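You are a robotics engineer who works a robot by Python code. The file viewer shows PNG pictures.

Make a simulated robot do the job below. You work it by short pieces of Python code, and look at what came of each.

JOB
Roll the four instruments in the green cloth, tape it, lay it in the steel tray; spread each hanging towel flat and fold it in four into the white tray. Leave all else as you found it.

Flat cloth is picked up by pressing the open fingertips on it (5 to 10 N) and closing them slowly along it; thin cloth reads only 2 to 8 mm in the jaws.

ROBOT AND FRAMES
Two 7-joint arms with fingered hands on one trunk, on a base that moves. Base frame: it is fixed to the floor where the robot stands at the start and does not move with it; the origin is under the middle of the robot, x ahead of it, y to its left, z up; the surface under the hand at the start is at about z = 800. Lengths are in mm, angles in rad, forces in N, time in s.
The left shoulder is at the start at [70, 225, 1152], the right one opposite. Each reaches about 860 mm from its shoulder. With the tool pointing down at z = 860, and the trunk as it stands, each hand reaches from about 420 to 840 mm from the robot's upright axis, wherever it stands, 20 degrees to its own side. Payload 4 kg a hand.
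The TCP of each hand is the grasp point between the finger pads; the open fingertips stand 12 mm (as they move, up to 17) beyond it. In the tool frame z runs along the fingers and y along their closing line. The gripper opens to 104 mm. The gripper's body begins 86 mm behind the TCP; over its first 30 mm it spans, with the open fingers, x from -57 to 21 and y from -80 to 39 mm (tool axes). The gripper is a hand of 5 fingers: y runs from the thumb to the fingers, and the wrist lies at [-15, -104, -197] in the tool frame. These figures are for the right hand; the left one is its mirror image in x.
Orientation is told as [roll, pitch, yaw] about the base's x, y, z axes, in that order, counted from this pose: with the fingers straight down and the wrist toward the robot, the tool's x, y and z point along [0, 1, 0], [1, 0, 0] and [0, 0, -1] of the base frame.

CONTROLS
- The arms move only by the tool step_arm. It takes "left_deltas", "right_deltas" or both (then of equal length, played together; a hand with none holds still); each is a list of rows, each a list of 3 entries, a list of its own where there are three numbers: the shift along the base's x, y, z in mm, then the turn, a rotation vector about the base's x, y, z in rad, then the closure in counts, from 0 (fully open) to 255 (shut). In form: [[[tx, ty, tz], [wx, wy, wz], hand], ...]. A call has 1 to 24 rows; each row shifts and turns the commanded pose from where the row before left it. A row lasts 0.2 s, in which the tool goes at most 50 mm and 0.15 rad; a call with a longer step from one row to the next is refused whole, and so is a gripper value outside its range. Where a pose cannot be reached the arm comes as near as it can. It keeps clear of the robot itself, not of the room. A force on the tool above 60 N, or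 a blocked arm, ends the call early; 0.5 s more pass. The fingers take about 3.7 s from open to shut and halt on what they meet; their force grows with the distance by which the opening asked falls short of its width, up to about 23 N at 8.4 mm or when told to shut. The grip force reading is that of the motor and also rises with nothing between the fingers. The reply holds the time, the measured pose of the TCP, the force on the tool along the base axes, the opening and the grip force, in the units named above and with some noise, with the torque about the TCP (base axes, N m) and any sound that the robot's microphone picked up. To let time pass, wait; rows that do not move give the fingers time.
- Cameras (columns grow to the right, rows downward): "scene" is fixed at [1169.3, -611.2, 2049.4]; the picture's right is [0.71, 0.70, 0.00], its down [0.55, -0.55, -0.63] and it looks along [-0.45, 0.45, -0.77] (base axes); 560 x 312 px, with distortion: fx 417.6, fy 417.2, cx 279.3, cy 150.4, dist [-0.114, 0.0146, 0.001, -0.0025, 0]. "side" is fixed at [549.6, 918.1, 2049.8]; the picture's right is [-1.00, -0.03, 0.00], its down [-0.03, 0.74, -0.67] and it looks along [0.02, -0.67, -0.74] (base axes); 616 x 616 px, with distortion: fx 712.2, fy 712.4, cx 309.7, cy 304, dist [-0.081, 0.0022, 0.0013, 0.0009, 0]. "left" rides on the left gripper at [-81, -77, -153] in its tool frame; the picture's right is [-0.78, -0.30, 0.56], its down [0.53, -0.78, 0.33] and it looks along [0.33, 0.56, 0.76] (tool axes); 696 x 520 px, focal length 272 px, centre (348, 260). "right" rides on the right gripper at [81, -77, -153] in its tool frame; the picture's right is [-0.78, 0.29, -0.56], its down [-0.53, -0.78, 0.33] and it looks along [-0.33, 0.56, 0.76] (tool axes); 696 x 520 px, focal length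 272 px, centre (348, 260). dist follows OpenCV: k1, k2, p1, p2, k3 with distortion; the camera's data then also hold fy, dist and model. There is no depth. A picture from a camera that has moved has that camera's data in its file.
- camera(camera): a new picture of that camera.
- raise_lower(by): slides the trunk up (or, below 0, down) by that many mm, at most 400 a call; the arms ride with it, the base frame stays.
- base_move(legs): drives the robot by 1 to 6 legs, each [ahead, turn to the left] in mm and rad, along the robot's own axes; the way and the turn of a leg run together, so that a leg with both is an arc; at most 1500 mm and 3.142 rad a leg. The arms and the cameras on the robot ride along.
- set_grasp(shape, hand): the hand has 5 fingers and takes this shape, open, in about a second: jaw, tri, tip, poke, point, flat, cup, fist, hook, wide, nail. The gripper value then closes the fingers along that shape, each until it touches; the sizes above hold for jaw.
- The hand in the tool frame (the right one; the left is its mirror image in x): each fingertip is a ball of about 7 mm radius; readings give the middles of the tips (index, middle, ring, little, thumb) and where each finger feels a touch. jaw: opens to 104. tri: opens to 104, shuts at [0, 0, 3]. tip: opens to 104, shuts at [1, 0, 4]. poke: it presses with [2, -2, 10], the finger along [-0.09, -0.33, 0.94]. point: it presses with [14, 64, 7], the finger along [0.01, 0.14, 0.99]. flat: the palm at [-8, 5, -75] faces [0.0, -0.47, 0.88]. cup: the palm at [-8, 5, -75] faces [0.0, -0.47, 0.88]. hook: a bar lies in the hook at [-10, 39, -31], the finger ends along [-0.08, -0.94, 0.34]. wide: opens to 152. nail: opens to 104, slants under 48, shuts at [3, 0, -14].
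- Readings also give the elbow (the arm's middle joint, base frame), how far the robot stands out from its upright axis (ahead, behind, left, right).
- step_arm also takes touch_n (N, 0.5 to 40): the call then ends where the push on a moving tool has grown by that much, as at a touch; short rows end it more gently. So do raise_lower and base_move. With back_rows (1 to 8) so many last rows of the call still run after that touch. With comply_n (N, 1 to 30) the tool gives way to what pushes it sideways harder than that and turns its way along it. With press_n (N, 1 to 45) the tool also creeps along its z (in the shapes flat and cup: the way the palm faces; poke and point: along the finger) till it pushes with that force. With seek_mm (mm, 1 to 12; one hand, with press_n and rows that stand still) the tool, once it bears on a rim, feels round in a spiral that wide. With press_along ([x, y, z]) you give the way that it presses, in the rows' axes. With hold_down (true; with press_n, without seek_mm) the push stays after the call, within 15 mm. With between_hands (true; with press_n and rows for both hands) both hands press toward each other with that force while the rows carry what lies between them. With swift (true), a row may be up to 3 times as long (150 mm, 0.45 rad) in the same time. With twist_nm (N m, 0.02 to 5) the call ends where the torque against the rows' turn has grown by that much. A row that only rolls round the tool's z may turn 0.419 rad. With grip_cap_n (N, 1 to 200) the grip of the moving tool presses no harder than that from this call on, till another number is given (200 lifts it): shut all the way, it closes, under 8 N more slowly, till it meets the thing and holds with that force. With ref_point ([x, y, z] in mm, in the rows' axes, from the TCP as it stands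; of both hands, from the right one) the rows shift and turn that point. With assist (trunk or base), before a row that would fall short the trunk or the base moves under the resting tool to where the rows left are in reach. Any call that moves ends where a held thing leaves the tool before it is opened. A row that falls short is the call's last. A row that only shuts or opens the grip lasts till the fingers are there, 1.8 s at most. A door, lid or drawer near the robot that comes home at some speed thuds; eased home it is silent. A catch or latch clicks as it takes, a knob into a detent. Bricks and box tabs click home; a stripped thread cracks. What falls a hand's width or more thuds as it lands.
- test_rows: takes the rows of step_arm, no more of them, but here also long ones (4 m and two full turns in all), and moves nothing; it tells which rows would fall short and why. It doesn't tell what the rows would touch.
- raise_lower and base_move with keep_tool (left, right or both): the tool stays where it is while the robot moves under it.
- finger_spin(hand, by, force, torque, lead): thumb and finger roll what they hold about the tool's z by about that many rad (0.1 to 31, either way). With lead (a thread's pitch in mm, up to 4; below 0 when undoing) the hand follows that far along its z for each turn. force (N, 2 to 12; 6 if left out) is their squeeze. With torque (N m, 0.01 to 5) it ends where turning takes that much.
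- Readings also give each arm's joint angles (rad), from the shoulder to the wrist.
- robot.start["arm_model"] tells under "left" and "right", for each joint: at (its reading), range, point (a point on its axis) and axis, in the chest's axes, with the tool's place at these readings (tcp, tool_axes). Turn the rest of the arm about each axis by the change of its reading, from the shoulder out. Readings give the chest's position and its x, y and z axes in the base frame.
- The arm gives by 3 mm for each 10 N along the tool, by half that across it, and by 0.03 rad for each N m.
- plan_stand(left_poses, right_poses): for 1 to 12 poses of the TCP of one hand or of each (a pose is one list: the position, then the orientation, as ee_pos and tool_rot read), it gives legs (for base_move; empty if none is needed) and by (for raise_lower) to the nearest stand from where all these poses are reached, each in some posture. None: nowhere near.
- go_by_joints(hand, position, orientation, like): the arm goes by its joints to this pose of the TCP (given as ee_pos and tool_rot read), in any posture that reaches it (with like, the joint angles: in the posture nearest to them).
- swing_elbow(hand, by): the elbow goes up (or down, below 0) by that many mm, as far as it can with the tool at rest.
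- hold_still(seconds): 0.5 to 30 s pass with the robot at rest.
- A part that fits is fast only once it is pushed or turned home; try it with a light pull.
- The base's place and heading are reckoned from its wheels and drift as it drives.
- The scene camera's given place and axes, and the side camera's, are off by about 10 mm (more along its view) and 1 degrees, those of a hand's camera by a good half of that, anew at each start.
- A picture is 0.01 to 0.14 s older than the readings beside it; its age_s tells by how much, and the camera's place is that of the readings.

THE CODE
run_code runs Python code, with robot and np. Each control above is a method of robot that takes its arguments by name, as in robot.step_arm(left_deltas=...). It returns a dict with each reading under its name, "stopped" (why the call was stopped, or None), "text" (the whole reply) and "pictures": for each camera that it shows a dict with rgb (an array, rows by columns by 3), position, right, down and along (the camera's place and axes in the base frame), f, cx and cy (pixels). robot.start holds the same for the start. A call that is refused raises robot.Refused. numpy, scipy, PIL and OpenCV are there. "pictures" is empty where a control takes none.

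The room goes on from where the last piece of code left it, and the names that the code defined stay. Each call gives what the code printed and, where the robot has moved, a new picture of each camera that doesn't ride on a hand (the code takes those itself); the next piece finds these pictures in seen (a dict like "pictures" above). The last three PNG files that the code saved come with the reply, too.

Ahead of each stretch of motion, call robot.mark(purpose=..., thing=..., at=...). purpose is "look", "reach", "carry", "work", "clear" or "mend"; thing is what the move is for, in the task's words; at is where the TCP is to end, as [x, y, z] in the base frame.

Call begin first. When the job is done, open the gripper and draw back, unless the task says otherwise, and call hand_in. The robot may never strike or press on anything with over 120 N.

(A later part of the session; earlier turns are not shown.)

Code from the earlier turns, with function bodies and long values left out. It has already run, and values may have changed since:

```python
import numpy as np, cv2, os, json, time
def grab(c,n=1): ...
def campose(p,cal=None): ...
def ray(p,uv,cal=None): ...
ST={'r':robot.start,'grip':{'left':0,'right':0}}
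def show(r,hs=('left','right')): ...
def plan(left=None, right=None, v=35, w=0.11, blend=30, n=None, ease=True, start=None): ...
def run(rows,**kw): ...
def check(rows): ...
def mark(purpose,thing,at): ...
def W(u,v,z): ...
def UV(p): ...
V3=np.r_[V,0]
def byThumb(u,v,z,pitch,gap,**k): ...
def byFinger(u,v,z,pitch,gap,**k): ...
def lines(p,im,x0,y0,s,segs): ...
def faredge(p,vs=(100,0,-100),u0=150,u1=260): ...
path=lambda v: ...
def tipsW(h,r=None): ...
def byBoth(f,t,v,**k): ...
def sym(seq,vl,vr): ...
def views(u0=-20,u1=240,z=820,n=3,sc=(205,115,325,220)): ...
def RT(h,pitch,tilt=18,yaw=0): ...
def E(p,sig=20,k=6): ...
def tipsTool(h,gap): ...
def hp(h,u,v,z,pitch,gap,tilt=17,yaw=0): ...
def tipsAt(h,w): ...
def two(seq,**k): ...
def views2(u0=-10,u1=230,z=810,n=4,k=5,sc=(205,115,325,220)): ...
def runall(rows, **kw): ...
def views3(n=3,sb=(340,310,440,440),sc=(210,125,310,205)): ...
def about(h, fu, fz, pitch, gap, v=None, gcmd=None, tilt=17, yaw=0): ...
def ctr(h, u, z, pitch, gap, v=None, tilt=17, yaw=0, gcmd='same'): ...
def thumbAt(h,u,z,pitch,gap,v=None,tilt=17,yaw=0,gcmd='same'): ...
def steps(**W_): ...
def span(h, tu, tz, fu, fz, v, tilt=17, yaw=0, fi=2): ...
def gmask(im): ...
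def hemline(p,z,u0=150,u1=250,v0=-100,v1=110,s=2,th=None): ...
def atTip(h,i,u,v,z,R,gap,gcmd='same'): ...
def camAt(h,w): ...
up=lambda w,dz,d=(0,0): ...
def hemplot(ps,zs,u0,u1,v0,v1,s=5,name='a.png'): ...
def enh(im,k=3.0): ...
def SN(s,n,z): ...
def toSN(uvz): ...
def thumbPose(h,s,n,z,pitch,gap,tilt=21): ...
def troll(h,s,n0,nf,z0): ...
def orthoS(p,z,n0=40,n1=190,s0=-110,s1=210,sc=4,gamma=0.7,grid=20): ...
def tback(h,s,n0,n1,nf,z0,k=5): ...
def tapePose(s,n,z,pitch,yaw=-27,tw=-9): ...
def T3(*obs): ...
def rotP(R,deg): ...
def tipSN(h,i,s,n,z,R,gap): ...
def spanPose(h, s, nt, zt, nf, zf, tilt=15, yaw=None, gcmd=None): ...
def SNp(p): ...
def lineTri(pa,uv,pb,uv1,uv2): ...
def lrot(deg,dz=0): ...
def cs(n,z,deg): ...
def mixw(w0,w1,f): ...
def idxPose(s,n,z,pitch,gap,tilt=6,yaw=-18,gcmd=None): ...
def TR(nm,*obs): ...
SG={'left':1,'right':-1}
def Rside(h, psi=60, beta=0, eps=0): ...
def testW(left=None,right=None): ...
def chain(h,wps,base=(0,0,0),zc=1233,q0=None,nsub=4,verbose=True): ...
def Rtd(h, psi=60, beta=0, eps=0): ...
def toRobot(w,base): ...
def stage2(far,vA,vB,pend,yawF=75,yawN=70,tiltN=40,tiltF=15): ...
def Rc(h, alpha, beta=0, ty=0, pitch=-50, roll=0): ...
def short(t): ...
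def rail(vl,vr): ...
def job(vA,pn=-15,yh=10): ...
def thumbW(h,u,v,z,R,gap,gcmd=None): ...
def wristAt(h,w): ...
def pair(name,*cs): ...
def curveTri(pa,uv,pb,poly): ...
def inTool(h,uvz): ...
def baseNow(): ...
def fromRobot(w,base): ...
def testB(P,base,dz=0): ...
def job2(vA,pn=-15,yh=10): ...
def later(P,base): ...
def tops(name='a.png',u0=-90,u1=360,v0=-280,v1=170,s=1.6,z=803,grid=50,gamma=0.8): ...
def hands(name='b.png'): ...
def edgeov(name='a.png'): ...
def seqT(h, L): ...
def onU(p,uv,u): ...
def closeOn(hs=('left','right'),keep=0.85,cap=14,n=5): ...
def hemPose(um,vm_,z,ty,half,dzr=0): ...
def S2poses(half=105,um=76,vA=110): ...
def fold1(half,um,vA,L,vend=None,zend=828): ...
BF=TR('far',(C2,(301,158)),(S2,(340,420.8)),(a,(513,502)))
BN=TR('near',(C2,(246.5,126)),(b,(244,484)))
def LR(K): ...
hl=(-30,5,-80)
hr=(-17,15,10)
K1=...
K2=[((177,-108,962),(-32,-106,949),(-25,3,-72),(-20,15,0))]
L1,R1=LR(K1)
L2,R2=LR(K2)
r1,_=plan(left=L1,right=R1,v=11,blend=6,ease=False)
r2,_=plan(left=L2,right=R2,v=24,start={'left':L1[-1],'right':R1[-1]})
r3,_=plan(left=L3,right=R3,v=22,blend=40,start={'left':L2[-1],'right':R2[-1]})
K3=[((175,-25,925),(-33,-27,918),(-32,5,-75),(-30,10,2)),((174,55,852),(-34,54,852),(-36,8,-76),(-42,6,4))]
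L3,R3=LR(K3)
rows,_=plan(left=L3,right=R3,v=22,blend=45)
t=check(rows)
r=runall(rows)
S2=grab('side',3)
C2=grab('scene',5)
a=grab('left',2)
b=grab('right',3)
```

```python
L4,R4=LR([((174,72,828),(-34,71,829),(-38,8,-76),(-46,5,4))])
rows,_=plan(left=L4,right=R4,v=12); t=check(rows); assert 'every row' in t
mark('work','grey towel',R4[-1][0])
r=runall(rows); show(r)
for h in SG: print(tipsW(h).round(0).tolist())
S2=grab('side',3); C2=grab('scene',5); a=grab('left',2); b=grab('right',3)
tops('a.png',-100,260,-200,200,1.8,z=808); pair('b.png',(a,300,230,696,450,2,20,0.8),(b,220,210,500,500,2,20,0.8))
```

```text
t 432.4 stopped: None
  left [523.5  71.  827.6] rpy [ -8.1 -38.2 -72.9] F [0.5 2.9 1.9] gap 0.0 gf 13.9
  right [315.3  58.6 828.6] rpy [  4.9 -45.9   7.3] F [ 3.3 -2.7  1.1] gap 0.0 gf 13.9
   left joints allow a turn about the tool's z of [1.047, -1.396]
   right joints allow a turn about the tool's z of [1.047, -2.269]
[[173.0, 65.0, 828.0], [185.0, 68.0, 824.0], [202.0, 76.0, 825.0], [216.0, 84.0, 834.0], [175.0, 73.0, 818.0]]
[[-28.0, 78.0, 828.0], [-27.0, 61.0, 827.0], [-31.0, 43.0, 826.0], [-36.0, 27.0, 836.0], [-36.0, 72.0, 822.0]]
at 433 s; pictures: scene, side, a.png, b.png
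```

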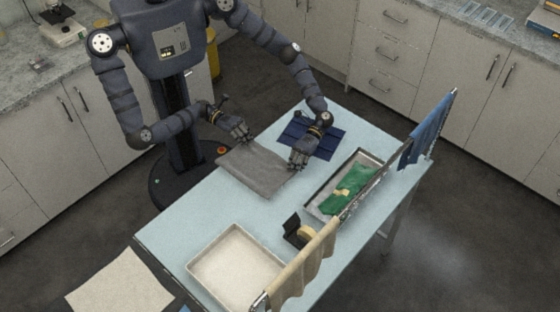

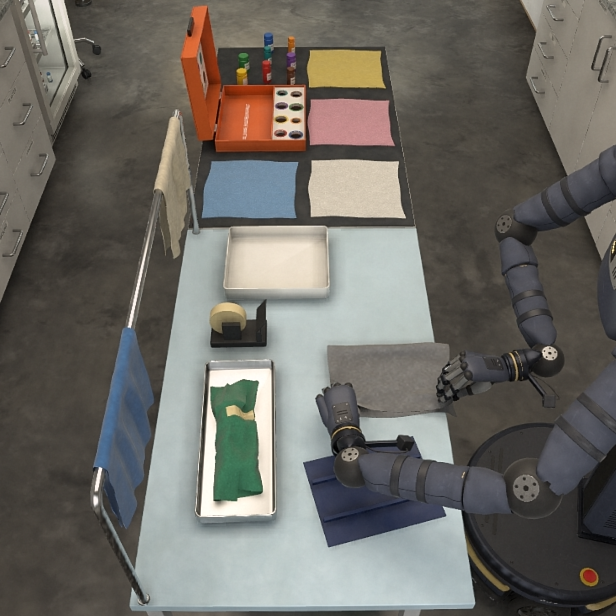

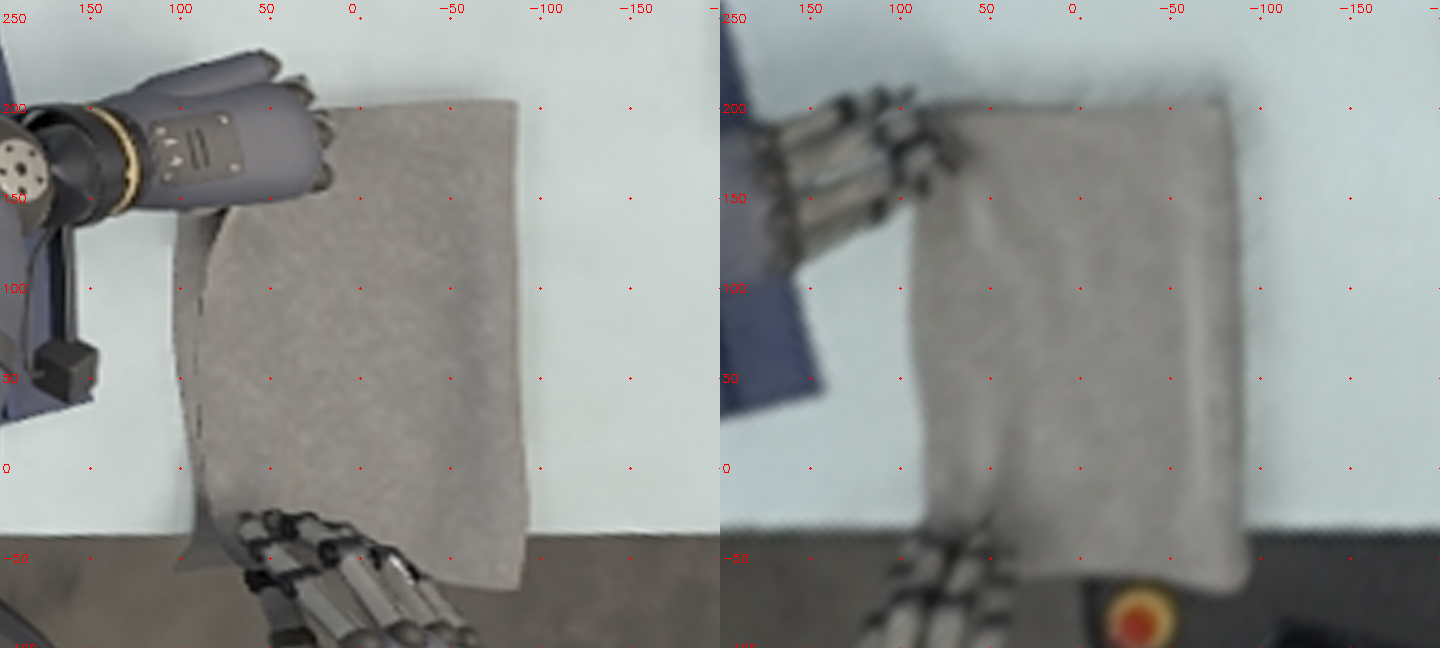

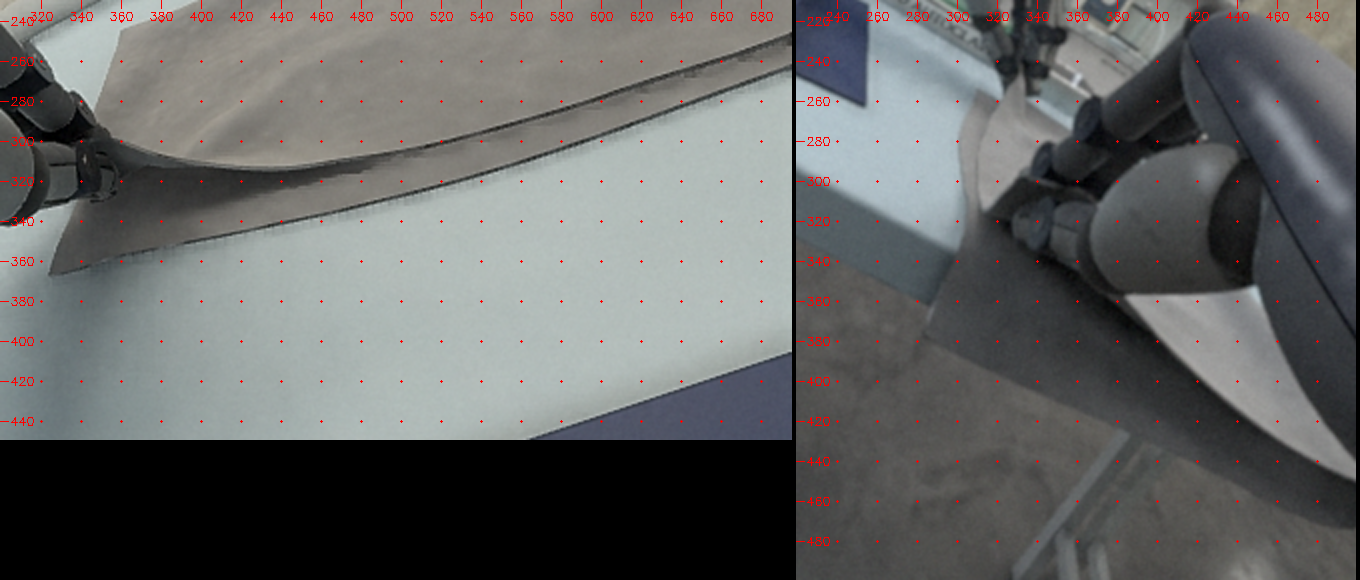

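```python
RLe=RT('left',-38,8,-76); RRe=RT('right',-46,5,4)
Lw=[thumbW('left',*q,RLe,g,gc) for q,g,gc in [((175,78,818),0,0),((175,82,817),0,0),((175,82.5,817),0,26),((175,83,817),3,26),((175,85,817),8,26),((174,92,817),14,26),((173,104,818),20,26),((170,117,822),25,26)]]
Rw=[thumbW('right',*q,RRe,g,gc) for q,g,gc in [((-36,75,821),0,0),((-36,78,820),0,0),((-36,78.5,820),0,26),((-36.5,79,820),3,26),((-38,81,819),8,26),((-44,86,818),14,26),((-55,92,817),20,26),((-70,95,816),25,26)]]
rows=steps(left=Lw,right=Rw); t=check(rows); assert 'every row' in t
def preReg(vl,vr,al=20):
    L=[thumbW('left',120,140,850,RT('left',-42,6,-60),40,50),thumbW('left',-50,130,850,Rc('left',30,0,0,-52),56,56),thumbW('left',-88,vl+25,800,Rc('left',al,0,0,-55),56,56),thumbW('left',-82,vl+6,772,Rc('left',al,0,0,-55),56,56)]
    R=[thumbW('right',-92,60,815,RT('right',-50,3,8),40,50),thumbW('right',-96,vr+10,800,Rc('right',al-3,0,0,-54),56,56),thumbW('right',-90,vr-6,780,Rc('right',al,0,0,-55),56,56),thumbW('right',-82,vr-6,772,Rc('right',al,0,0,-55),56,56)]
    return L,R
L5,R5=preReg(64,-50)
r2,ps=plan(left=L5,right=R5,v=32,w=0.11,blend=30,start={'left':Lw[-1][:2],'right':Rw[-1][:2]})
t=check({h:rows[h]+r2[h] for h in rows}); print(len(r2['left']),t[:400])
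print([round(float(np.linalg.norm(camAt('left',x)-camAt('right',y)))) for x,y in zip(ps['left'],ps['right'])])
print([tipsAt('left',w[:2]+(56,))[4].round().tolist() for w in ps['left']])
```

```text
13 left hand would fall short: row 19 (row 19: the arm would meet the robot's body; short by 20.0 mm and 0.052 rad; another posture of the arm reaches the last pose; with assist the robot looks for a place from which the rows are in reach)
left fingertips at the last pose, as now bent (base frame): [[290.0, 47.0, 805.0], [293.0, 60.0, 802.0], [293.0, 78.0, 804.0], [289.0, 94.0, 812.0], [286.0, 53.0, 
[324, 314, 299, 282, 259, 230, 205, 184, 167, 149, 128, 100, 85, 77]
[[167.0, 129.0, 812.0], [157.0, 132.0, 819.0], [139.0, 138.0, 830.0], [121.0, 142.0, 839.0], [95.0, 143.0, 845.0], [66.0, 141.0, 846.0], [37.0, 138.0, 847.0], [8.0, 136.0, 848.0], [-21.0, 133.0, 849.0], [-46.0, 126.0, 845.0], [-68.0, 110.0, 826.0], [-83.0, 92.0, 803.0], [-84.0, 77.0, 782.0], [-82.0, 70.0, 772.0]]
at 433 s; pictures: scene, side
```

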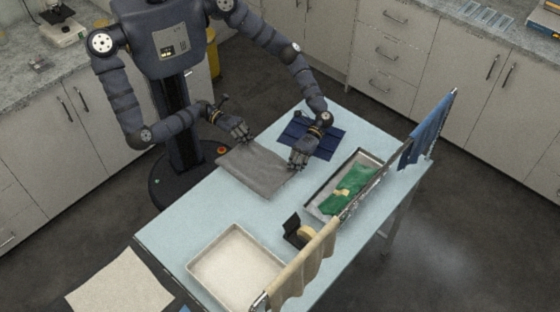

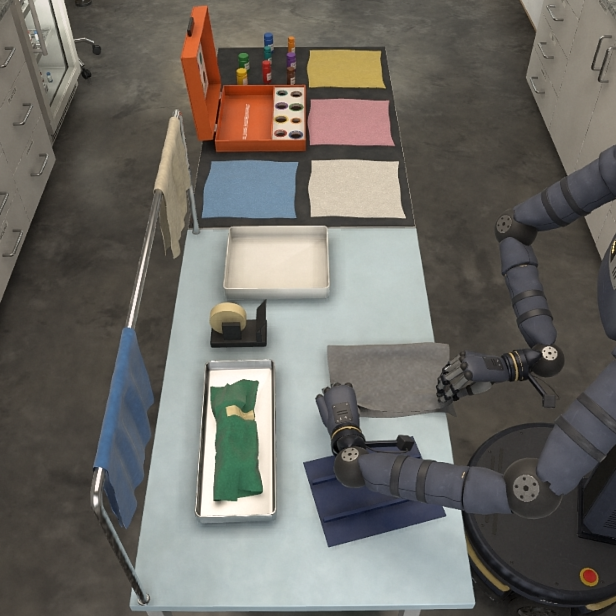

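```python
def preReg(vl,vr,al=20,ar=20,pt=-55,ub=-80):
    L=[thumbW('left',120,140,852,RT('left',-42,6,-60),40,50),thumbW('left',-48,130,848,Rc('left',al+12,0,0,pt+5),56,56),thumbW('left',ub-2,vl+25,800,Rc('left',al+4,0,0,pt),56,56),thumbW('left',ub+2,vl+8,772,Rc('left',al,0,0,pt),56,56)]
    R=[thumbW('right',-90,60,815,RT('right',-50,3,8),40,50),thumbW('right',-94,vr+10,800,Rc('right',ar-3,0,0,pt),56,56),thumbW('right',-90,vr-6,780,Rc('right',ar,0,0,pt),56,56),thumbW('right',ub,vr-6,772,Rc('right',ar,0,0,pt),56,56)]
    return L,R
for al,ar,pt in ((26,22,-55),(30,22,-55),(26,24,-50),(34,22,-52)):
    L5,R5=preReg(64,-50,al,ar,pt)
    r2,ps=plan(left=L5,right=R5,v=32,w=0.11,blend=30,start={'left':Lw[-1][:2],'right':Rw[-1][:2]})
    t=check({h:rows[h]+r2[h] for h in rows}); print(al,ar,pt,t[:130])
print(ST['r']['left_joint angles'],ST['r']['left_elbow'])
```

```text
26 22 -55 every row is in reach
left fingertips at the last pose, as now bent (base frame): [[293.0, 47.0, 805.0], [297.0, 60.0, 802.0], [29
30 22 -55 every row is in reach
left fingertips at the last pose, as now bent (base frame): [[292.0, 46.0, 805.0], [297.0, 58.0, 802.0], [30
26 24 -50 every row is in reach
left fingertips at the last pose, as now bent (base frame): [[296.0, 46.0, 803.0], [300.0, 58.0, 800.0], [30
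34 22 -52 every row is in reach
left fingertips at the last pose, as now bent (base frame): [[293.0, 44.0, 804.0], [298.0, 55.0, 801.0], [30
[0.614, 0.695, -0.834, 1.03, 2.452, -0.97, -1.688] [229.0, 367.0, 1026.0]
at 433 s; pictures: scene, side
```

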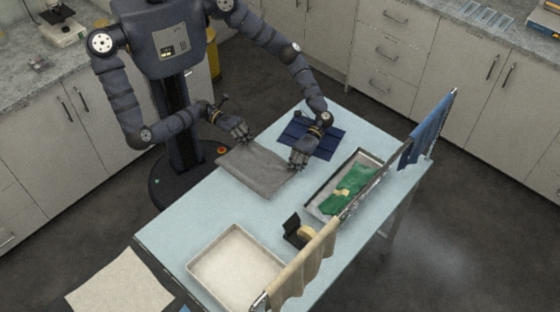

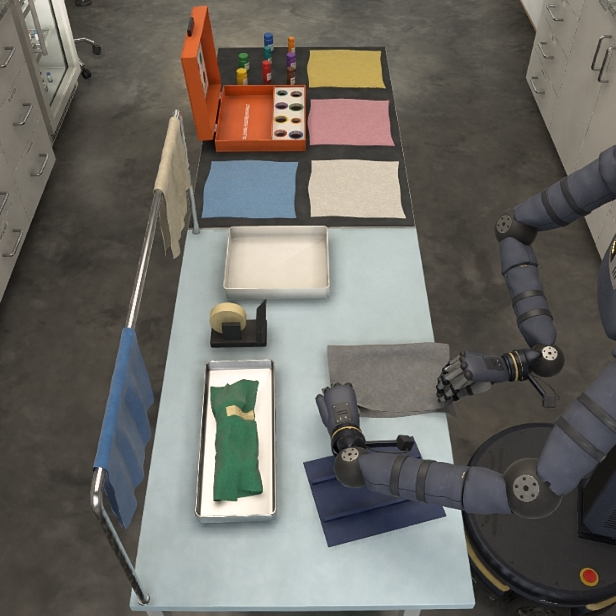

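```python
L5,R5=preReg(64,-50,28,22,-54)
r2,ps=plan(left=L5,right=R5,v=32,w=0.11,blend=30,start={'left':Lw[-1][:2],'right':Rw[-1][:2]})
r2={h:[[x[0],x[1],x[2]] for x in r2[h]] for h in r2}
t=check({h:rows[h]+r2[h] for h in rows}); assert 'every row' in t
mark('clear','grey towel',Rw[-1][0])
r=runall(rows); show(r)
assert r['stopped'] is None or 'left the tool' in r['stopped']
r2,ps=plan(left=L5,right=R5,v=32,w=0.11,blend=30)
mark('reach','grey towel',R5[-1][0])
r=runall(r2); show(r); print(r['left_joint angles'],r['right_joint angles'])
for h in SG: print(tipsW(h).round(0).tolist())
S2=grab('side',3); C2=grab('scene',5); a=grab('left',3); b=grab('right',4)
tops('a.png',-100,260,-200,200,1.8,z=806); pair('b.png',(a,280,130,620,420,2.1,20,0.8),(b,76,130,416,420,2.1,20,0.8))
```

```text
t 435.2 stopped: None
  left [521.2 103.5 837.3] rpy [ -8.1 -38.2 -72.8] F [0.3 2.6 1.8] gap 25.0 gf 0.1
  right [290.1  83.6 833.2] rpy [  4.8 -45.8   6.9] F [ 1.3 -3.7  1.2] gap 28.0 gf 0.1
   left joints allow a turn about the tool's z of [1.396, -1.396]
   right joints allow a turn about the tool's z of [0.698, -2.094]
t 438.0 stopped: None
  left [289.   49.5 802.7] rpy [  0.3 -54.  -25.4] F [-1.4  0.7  0.9] gap 54.8 gf 0.0
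  right [293.9 -62.5 802.7] rpy [  0.1 -54.2  25.2] F [-1.6 -1.1  2. ] gap 54.8 gf 0.0
   left joints allow a turn about the tool's z of [1.222, 0.0]
   right joints allow a turn about the tool's z of [3.142, -2.094]
[-0.724, -0.122, -0.007, 1.888, 2.454, -0.499, -2.615] [0.78, 0.513, -2.142, 1.766, -1.312, -1.253, 2.187]
[[-42.0, 46.0, 828.0], [-34.0, 62.0, 829.0], [-29.0, 77.0, 831.0], [-30.0, 95.0, 840.0], [-77.0, 71.0, 772.0]]
[[-42.0, -34.0, 829.0], [-36.0, -51.0, 828.0], [-33.0, -68.0, 831.0], [-34.0, -85.0, 841.0], [-79.0, -56.0, 771.0]]
at 438 s; pictures: scene, side, a.png, b.png
```

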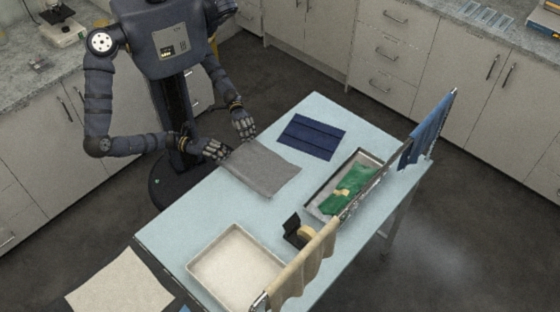

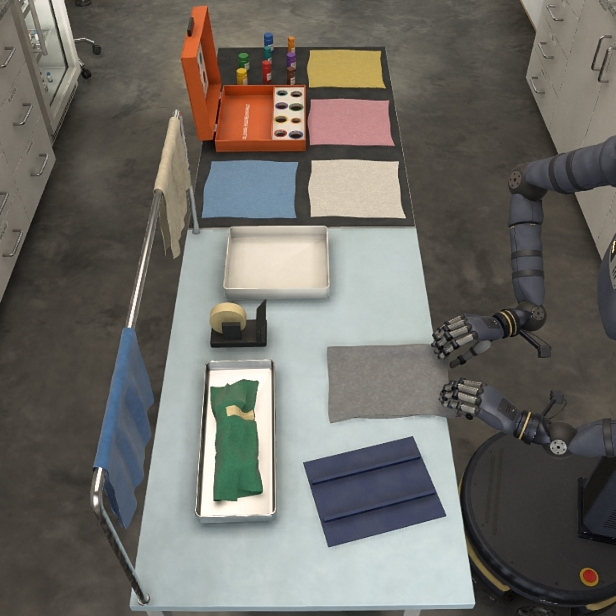

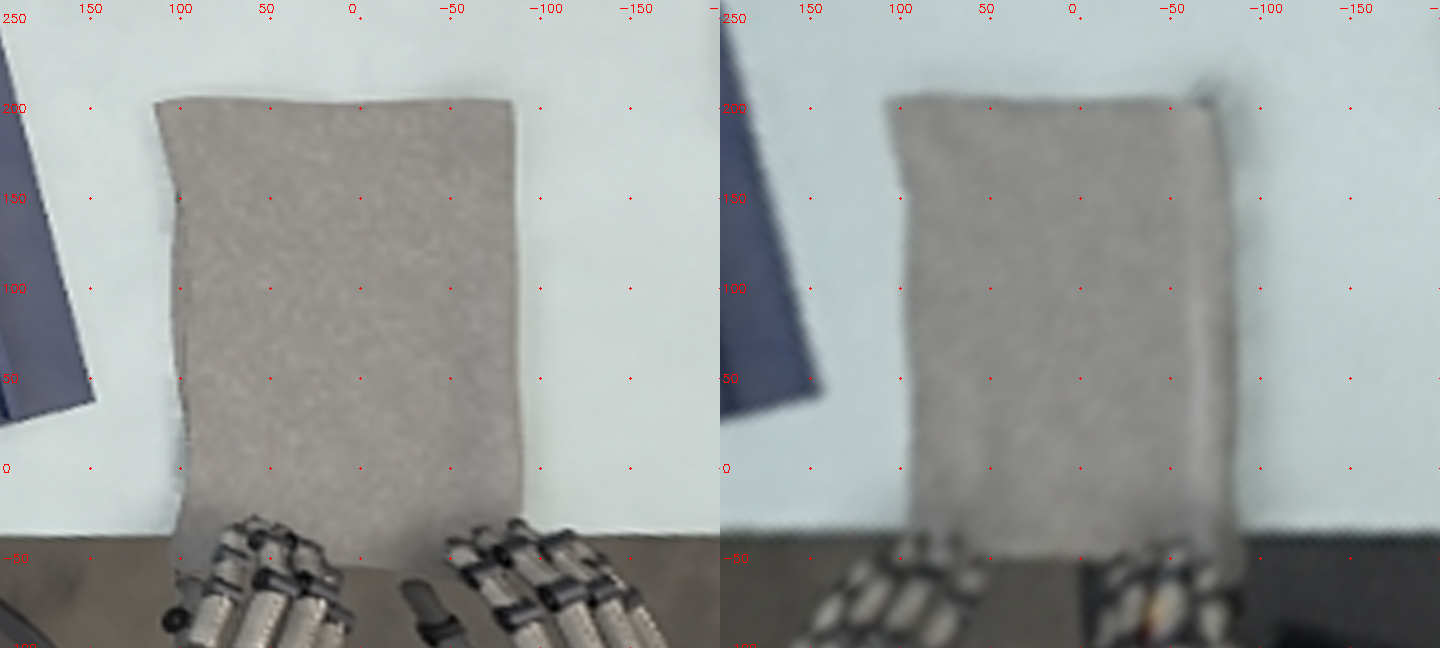

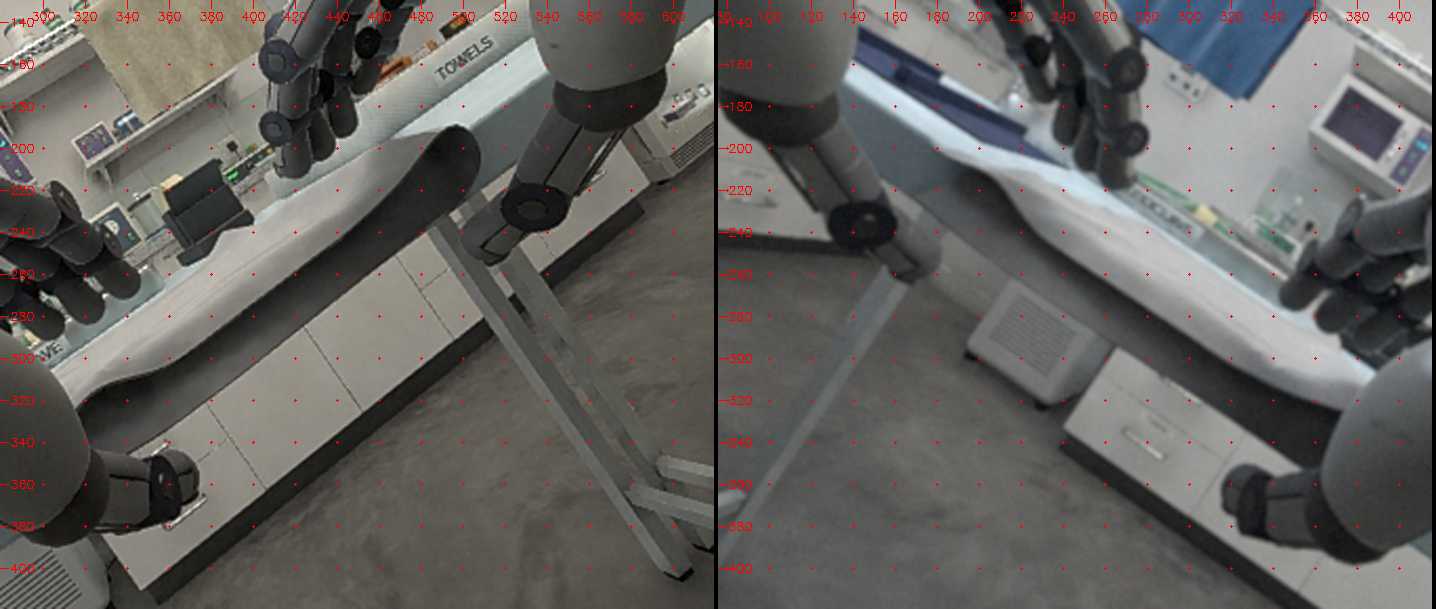

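```python
print(SG)
print(tipsW('left').round(0),tipsW('right').round(0))
```

```text
{'left': 1, 'right': -1}
[[-42.  46. 828.]
 [-34.  62. 829.]
 [-29.  77. 831.]
 [-30.  95. 840.]
 [-77.  71. 772.]] [[-42. -34. 829.]
 [-36. -51. 828.]
 [-33. -68. 831.]
 [-34. -85. 841.]
 [-79. -56. 771.]]
at 438 s; pictures: none, as the robot has not moved
```

```python
a=grab('left',3); b=grab('right',3); S2=grab('side',4); C2=grab('scene',4)
from PIL import Image
Image.fromarray(np.hstack([a['rgb'],b['rgb']]).astype(np.uint8)).save('h.png')
Image.fromarray(S2['rgb'].astype(np.uint8)).resize((1232,1232),Image.LANCZOS).save('s.png')
Image.fromarray(C2['rgb'].astype(np.uint8)).resize((1400,780),Image.LANCZOS).save('c.png')
```

```text
at 438 s; pictures: h.png, s.png, c.png
```

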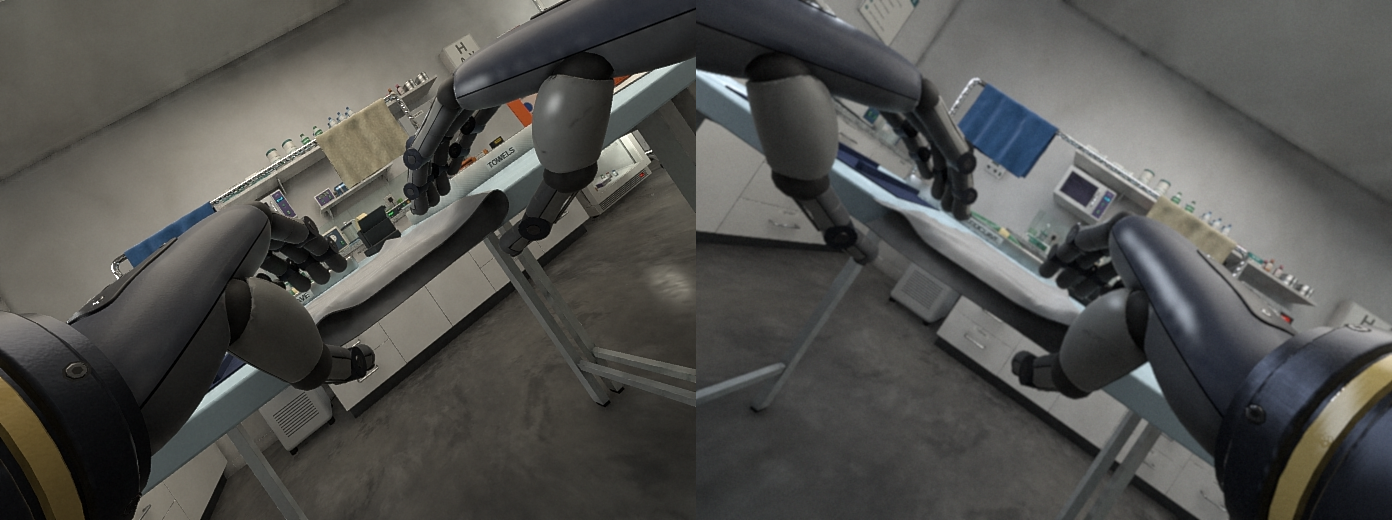

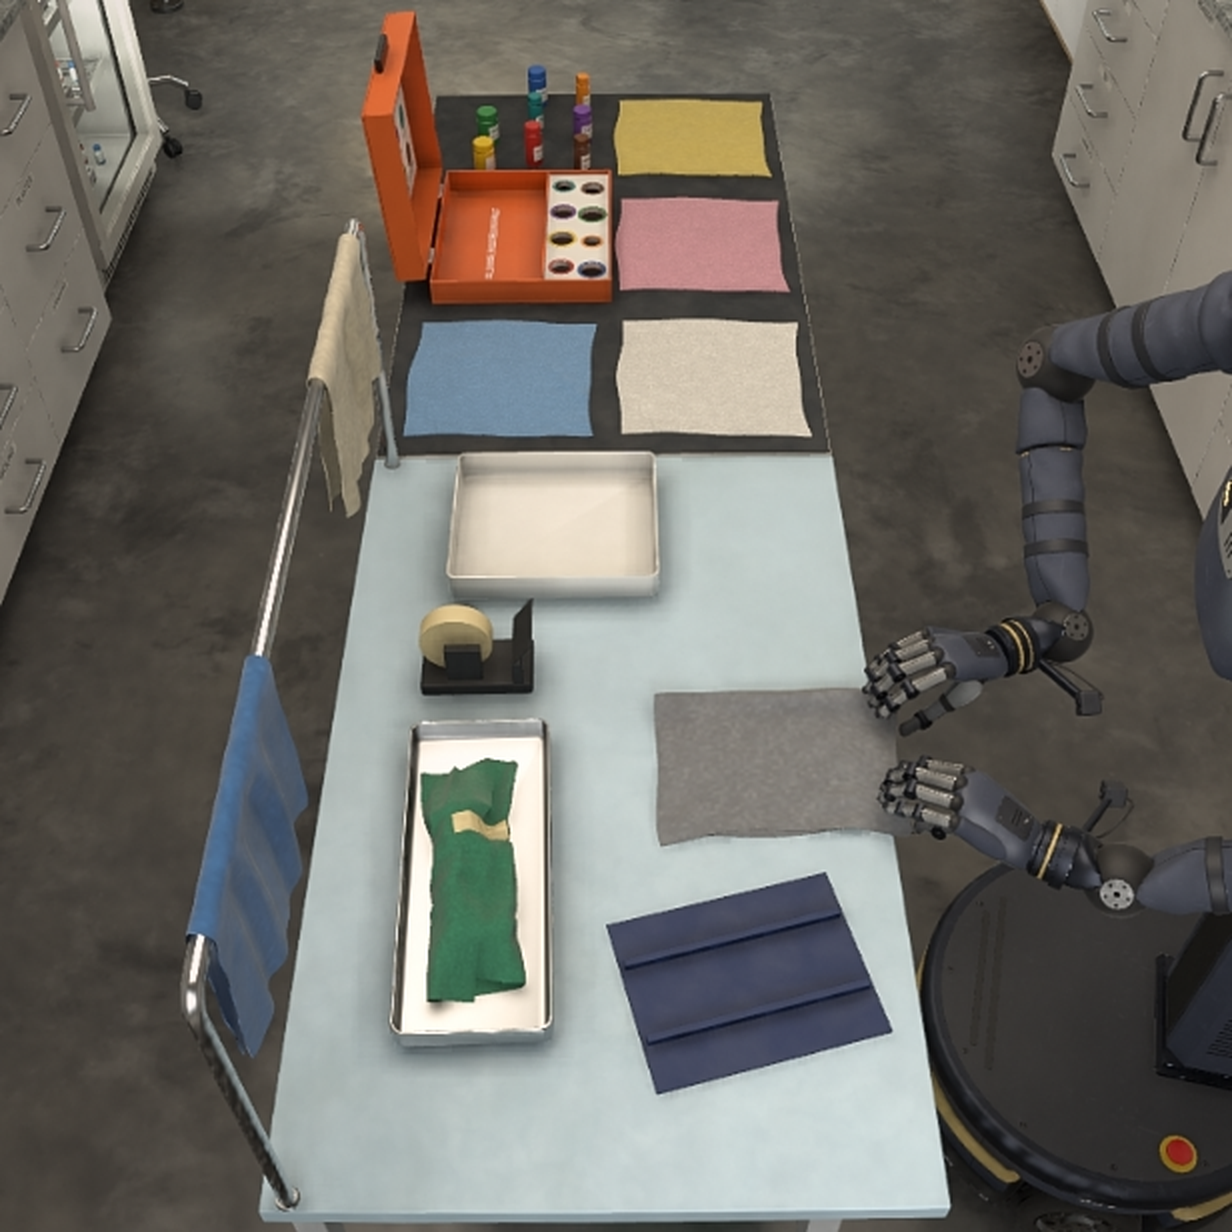

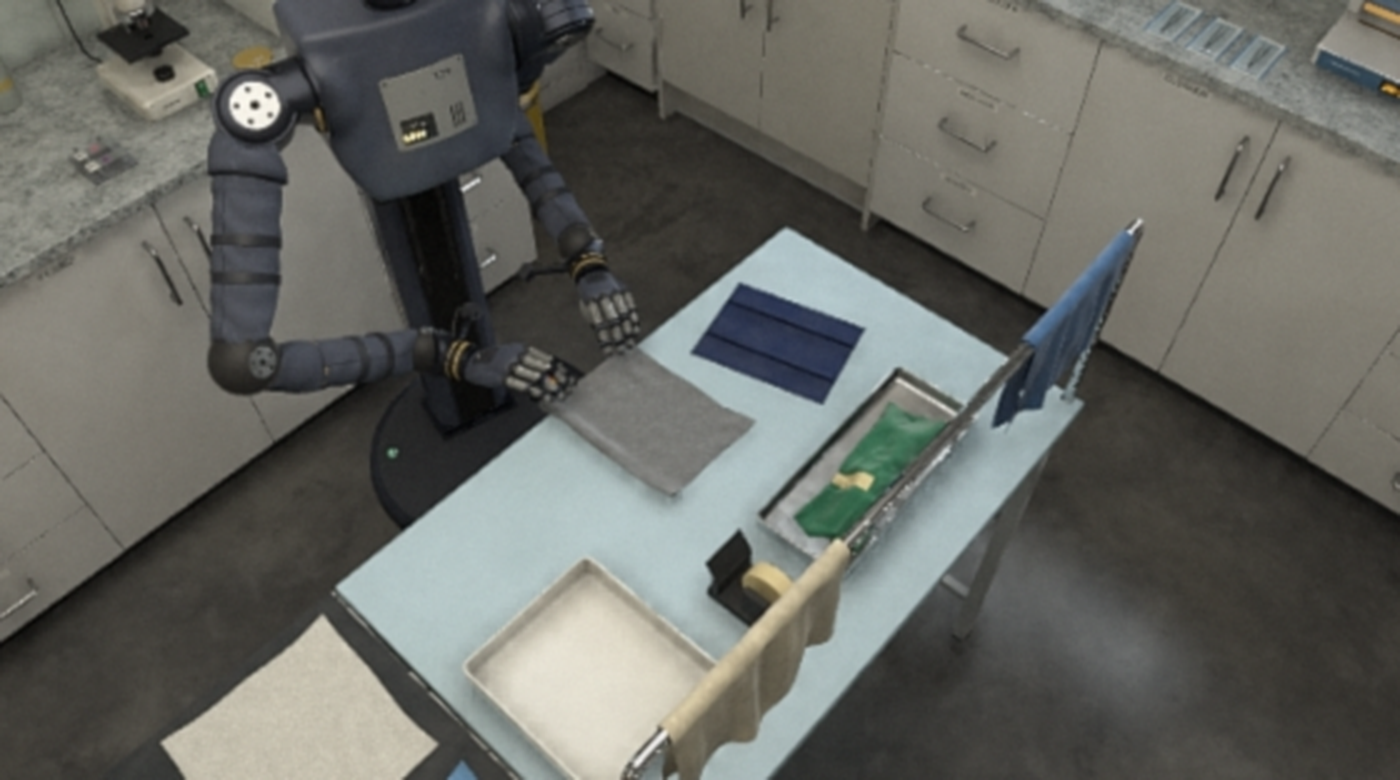

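```python
pair('a.png',(a,280,160,560,400,4,20,0.7))
pair('b.png',(b,140,160,420,400,4,20,0.7))
```

```text
at 438 s; pictures: a.png, b.png
```

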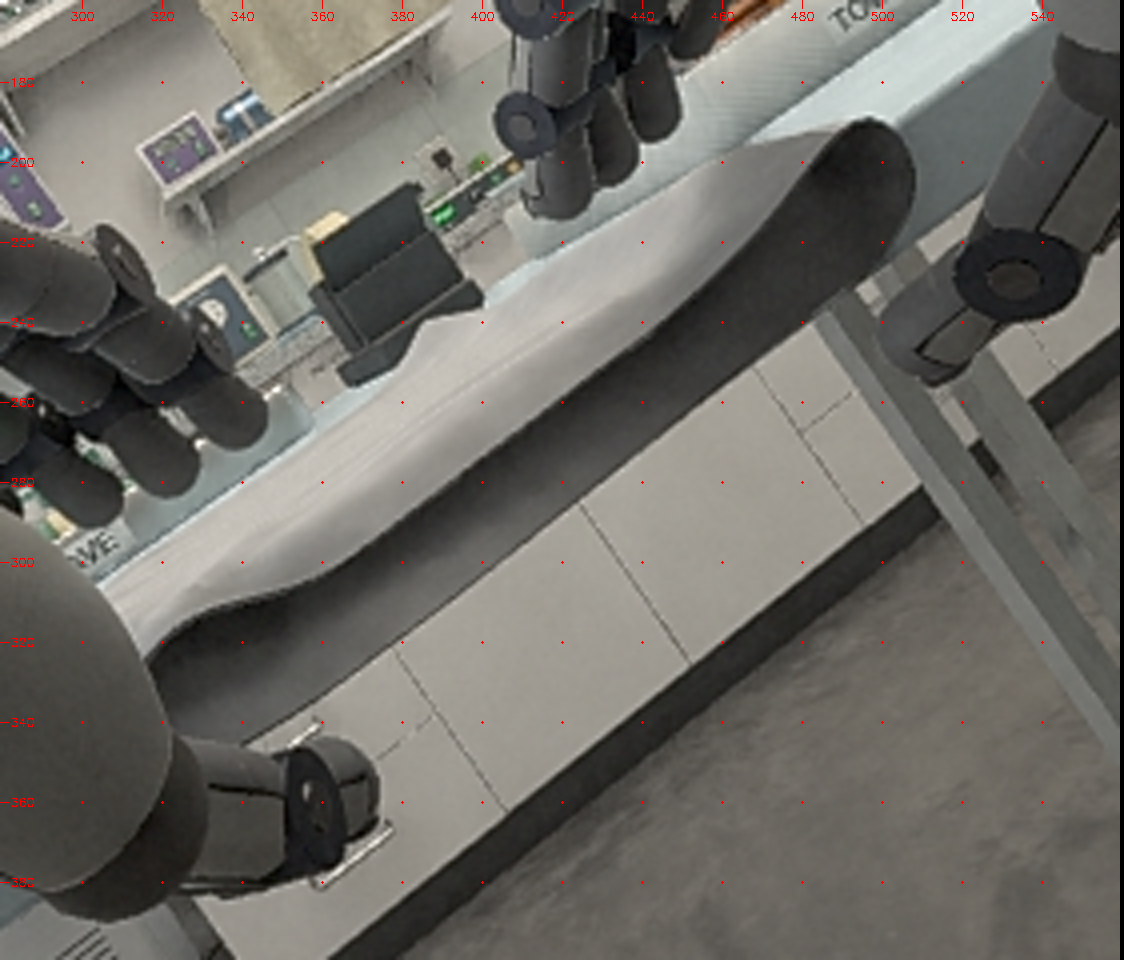

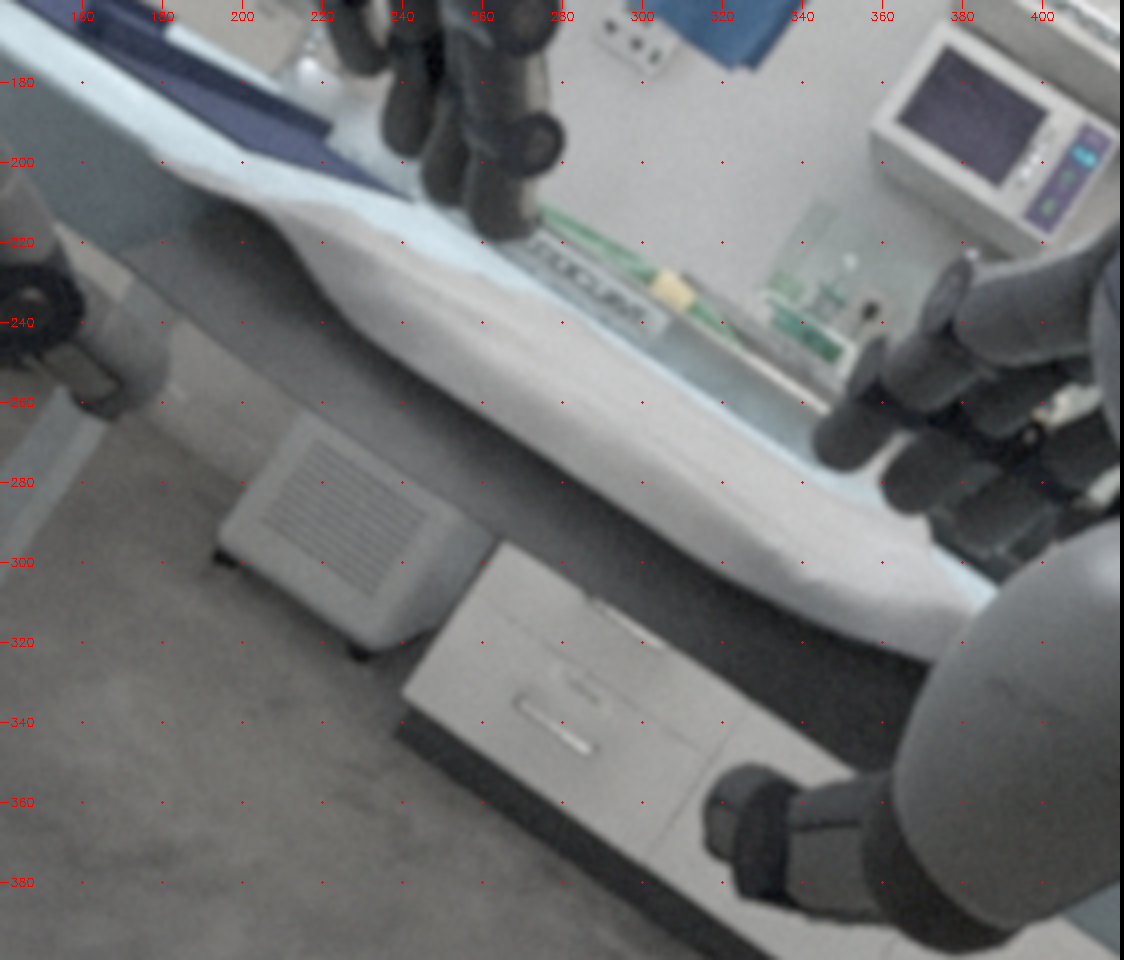

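```python
print(UV(campose(a)[0]),UV(campose(b)[0]))
def onV(p,uv,v):
    o,d=ray(p,uv); d=d[0]; t=(v-UV(o)[1])/(d@V3); return UV(o+t*d).round(1)
for uv in [(177,197),(205,213),(190,213),(168,223)]:
    print(uv,[onV(b,uv,v) for v in (90,97,104)],[onU(b,uv,u) for u in (-41,-50,-60)])
for uv in [(497,189),(508,204),(503,220),(488,233),(420,288),(345,344)]:
    print(uv,[onU(a,uv,u) for u in (-43,-50,-60,-70)])
for uv in [(230,240),(300,290),(372,325),(265,294),(355,357)]:
    print(uv,[onU(b,uv,u) for u in (-41,-50,-60,-70)])
pair('a.png',(S2,410,320,480,440,9,10,0.7),(C2,200,125,270,175,9,10,0.7))
pair('b.png',(b,140,180,240,280,9,10,0.6))
```

```text
[-251.5   69.2  826.6] [-255.5  -38.7  836.6]
(177, 197) [array([-75.5,  90. , 807.3]), array([-65.7,  97. , 805.7]), array([-55.9, 104. , 804.2])] [array([-41. , 114.7, 801.7]), array([-50. , 108.2, 803.2]), array([-60. , 101.1, 804.8])]
(205, 213) [array([-37.3,  90. , 803.4]), array([-25.5,  97. , 801.6]), array([-13.6, 104. , 799.8])] [array([-41. ,  87.8, 804. ]), array([-50. ,  82.5, 805.3]), array([-60. ,  76.6, 806.9])]
(190, 213) [array([-53.7,  90. , 799.4]), array([-42.8,  97. , 797.4]), array([-31.8, 104. , 795.4])] [array([-41. ,  98.1, 797.1]), array([-50. ,  92.4, 798.7]), array([-60. ,  86. , 800.6])]
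(168, 223) [array([-68. ,  90. , 787.3]), array([-57.8,  97. , 784.7]), array([-47.6, 104. , 782. ])] [array([-41. , 108.6, 780.2]), array([-50. , 102.4, 782.6]), array([-60. ,  95.5, 785.2])]
(497, 189) [array([ -43. , -104. ,  802.8]), array([-50. , -98.2, 803.6]), array([-60. , -89.9, 804.7]), array([-70. , -81.6, 805.8])]
(508, 204) [array([ -43. , -104.5,  786.8]), array([-50. , -98.7, 788.2]), array([-60. , -90.3, 790.1]), array([-70., -82., 792.])]
(503, 220) [array([-43. , -92. , 778.4]), array([-50. , -86.6, 780. ]), array([-60. , -78.9, 782.4]), array([-70. , -71.1, 784.7])]
(488, 233) [array([-43. , -73.7, 777.2]), array([-50. , -68.9, 778.9]), array([-60. , -62.1, 781.2]), array([-70. , -55.2, 783.6])]
(420, 288) [array([-43. ,   2.1, 774.6]), array([-50. ,   4.3, 776.3]), array([-60. ,   7.6, 778.8]), array([-70. ,  10.8, 781.3])]
(345, 344) [array([-43. ,  75.3, 774.8]), array([-50. ,  75.1, 776.5]), array([-60. ,  74.8, 779. ]), array([-70. ,  74.5, 781.5])]
(230, 240) [array([-41. ,  58.2, 797.6]), array([-50. ,  54.2, 799.2]), array([-60. ,  49.7, 801. ]), array([-70. ,  45.1, 802.8])]
(300, 290) [array([-41. , -11.2, 796.6]), array([-50. , -12.3, 798.3]), array([-60. , -13.6, 800.2]), array([-70. , -14.9, 802. ])]
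(372, 325) [array([-41. , -73.3, 806.2]), array([-50. , -71.9, 807.5]), array([-60. , -70.3, 808.9]), array([-70. , -68.7, 810.3])]
(265, 294) [array([-41. ,  10.1, 778.2]), array([-50. ,   8.1, 780.6]), array([-60. ,   5.8, 783.3]), array([-70. ,   3.5, 786.1])]
(355, 357) [array([-41. , -76.4, 778.2]), array([-50. , -74.8, 780.6]), array([-60. , -73. , 783.3]), array([-70. , -71.3, 786.1])]
at 438 s; pictures: a.png, b.png
```

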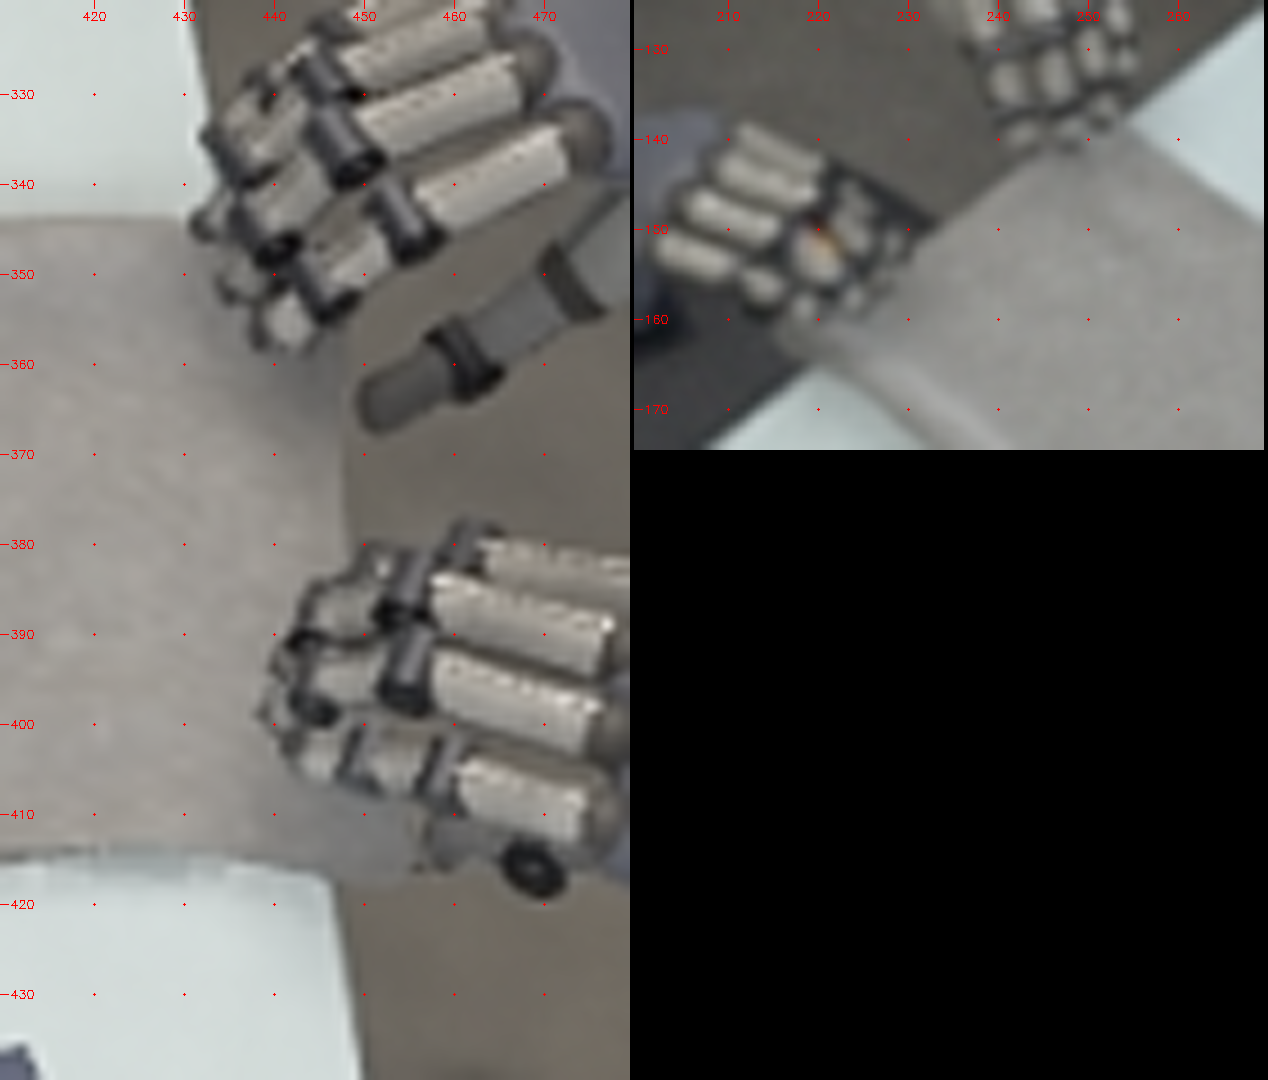

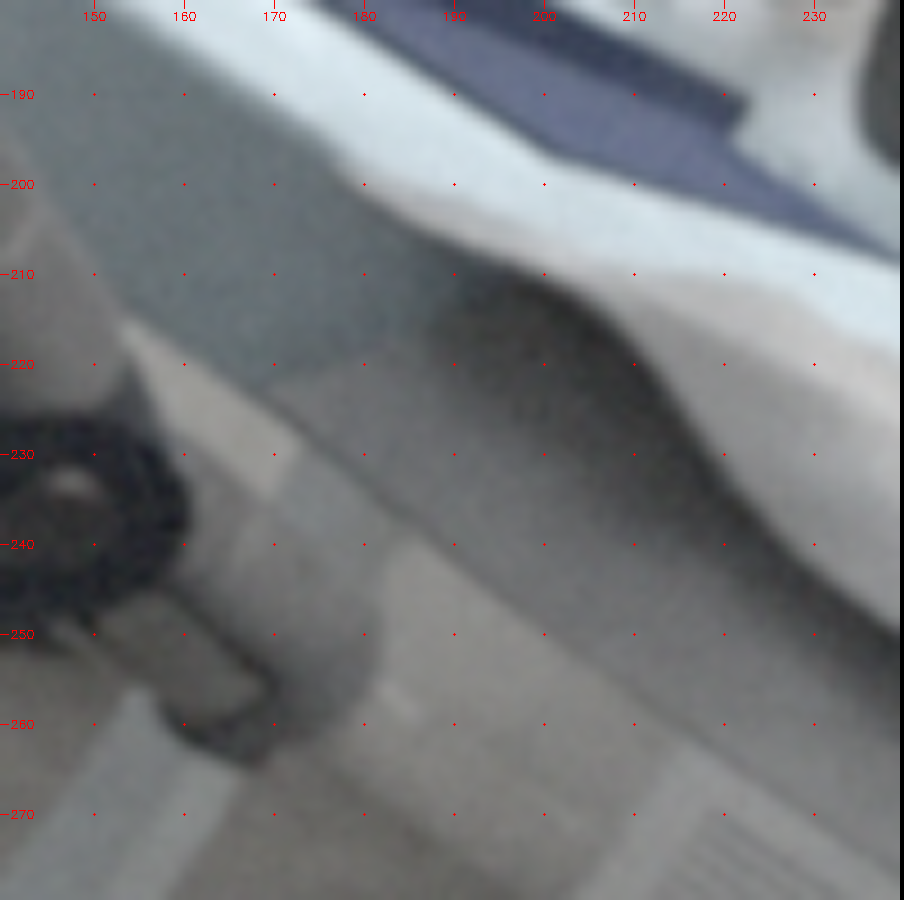

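```python
def scoop(h,v0,v1,ue,al,pt=-54,u0=None,deep=11):
    # ue: thumb centre when it grazes the table's edge
    u0=u0 if u0 is not None else ue-26
    P=[(u0+7,v0,770,55),((u0+ue)/2+5,(v0+v1)/2,767.5,55),(ue-1,v1,767,55),(ue+3,v1,768,55),(ue+0.5,v1,774,55),(ue,v1,781,51),(ue,v1,788,47),(ue,v1,795,43),(ue,v1,801,39),(ue+0.5,v1,806,35),(ue+2,v1,810,31),(ue+deep*0.5,v1,812,27),(ue+deep*0.8,v1,813,23),(ue+deep,v1,813,23)]
    return seqT(h,[(u,v,z,al,pt,g,g) for u,v,z,g in P])
Lw=scoop('left',69,64,-51.5,28); Rw=scoop('right',-54,-50,-49.5,22,u0=-78)
print(short(testW(Lw,Rw)))
rows=steps(left=Lw[:11],right=Rw[:11])
mark('reach','grey towel',Rw[-1][0])
r=run(rows); show(r); print(tipsW('left').round(0),tipsW('right').round(0))
a=grab('left',3); b=grab('right',3)
pair('a.png',(a,280,160,560,400,4,20,0.7))
pair('b.png',(b,140,160,420,400,4,20,0.7))
```

```text
OK
t 440.6 stopped: None
  left [309.5  47.1 830.5] rpy [ -0.5 -53.8 -24.3] F [-2.1  2.3  1. ] gap 31.2 gf 0.1
  right [318.8 -56.9 831.2] rpy [  0.1 -54.2  25.1] F [ 1.5 -1.8  0.1] gap 30.8 gf 0.1
   left joints allow a turn about the tool's z of [1.571, -0.175]
   right joints allow a turn about the tool's z of [2.967, -2.094]
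[[-30.  46. 845.]
 [-22.  61. 847.]
 [-16.  77. 848.]
 [-18.  96. 855.]
 [-49.  62. 818.]] [[-24. -34. 847.]
 [-17. -50. 850.]
 [-15. -68. 848.]
 [-17. -84. 855.]
 [-46. -48. 815.]]
at 441 s; pictures: scene, side, a.png, b.png
```

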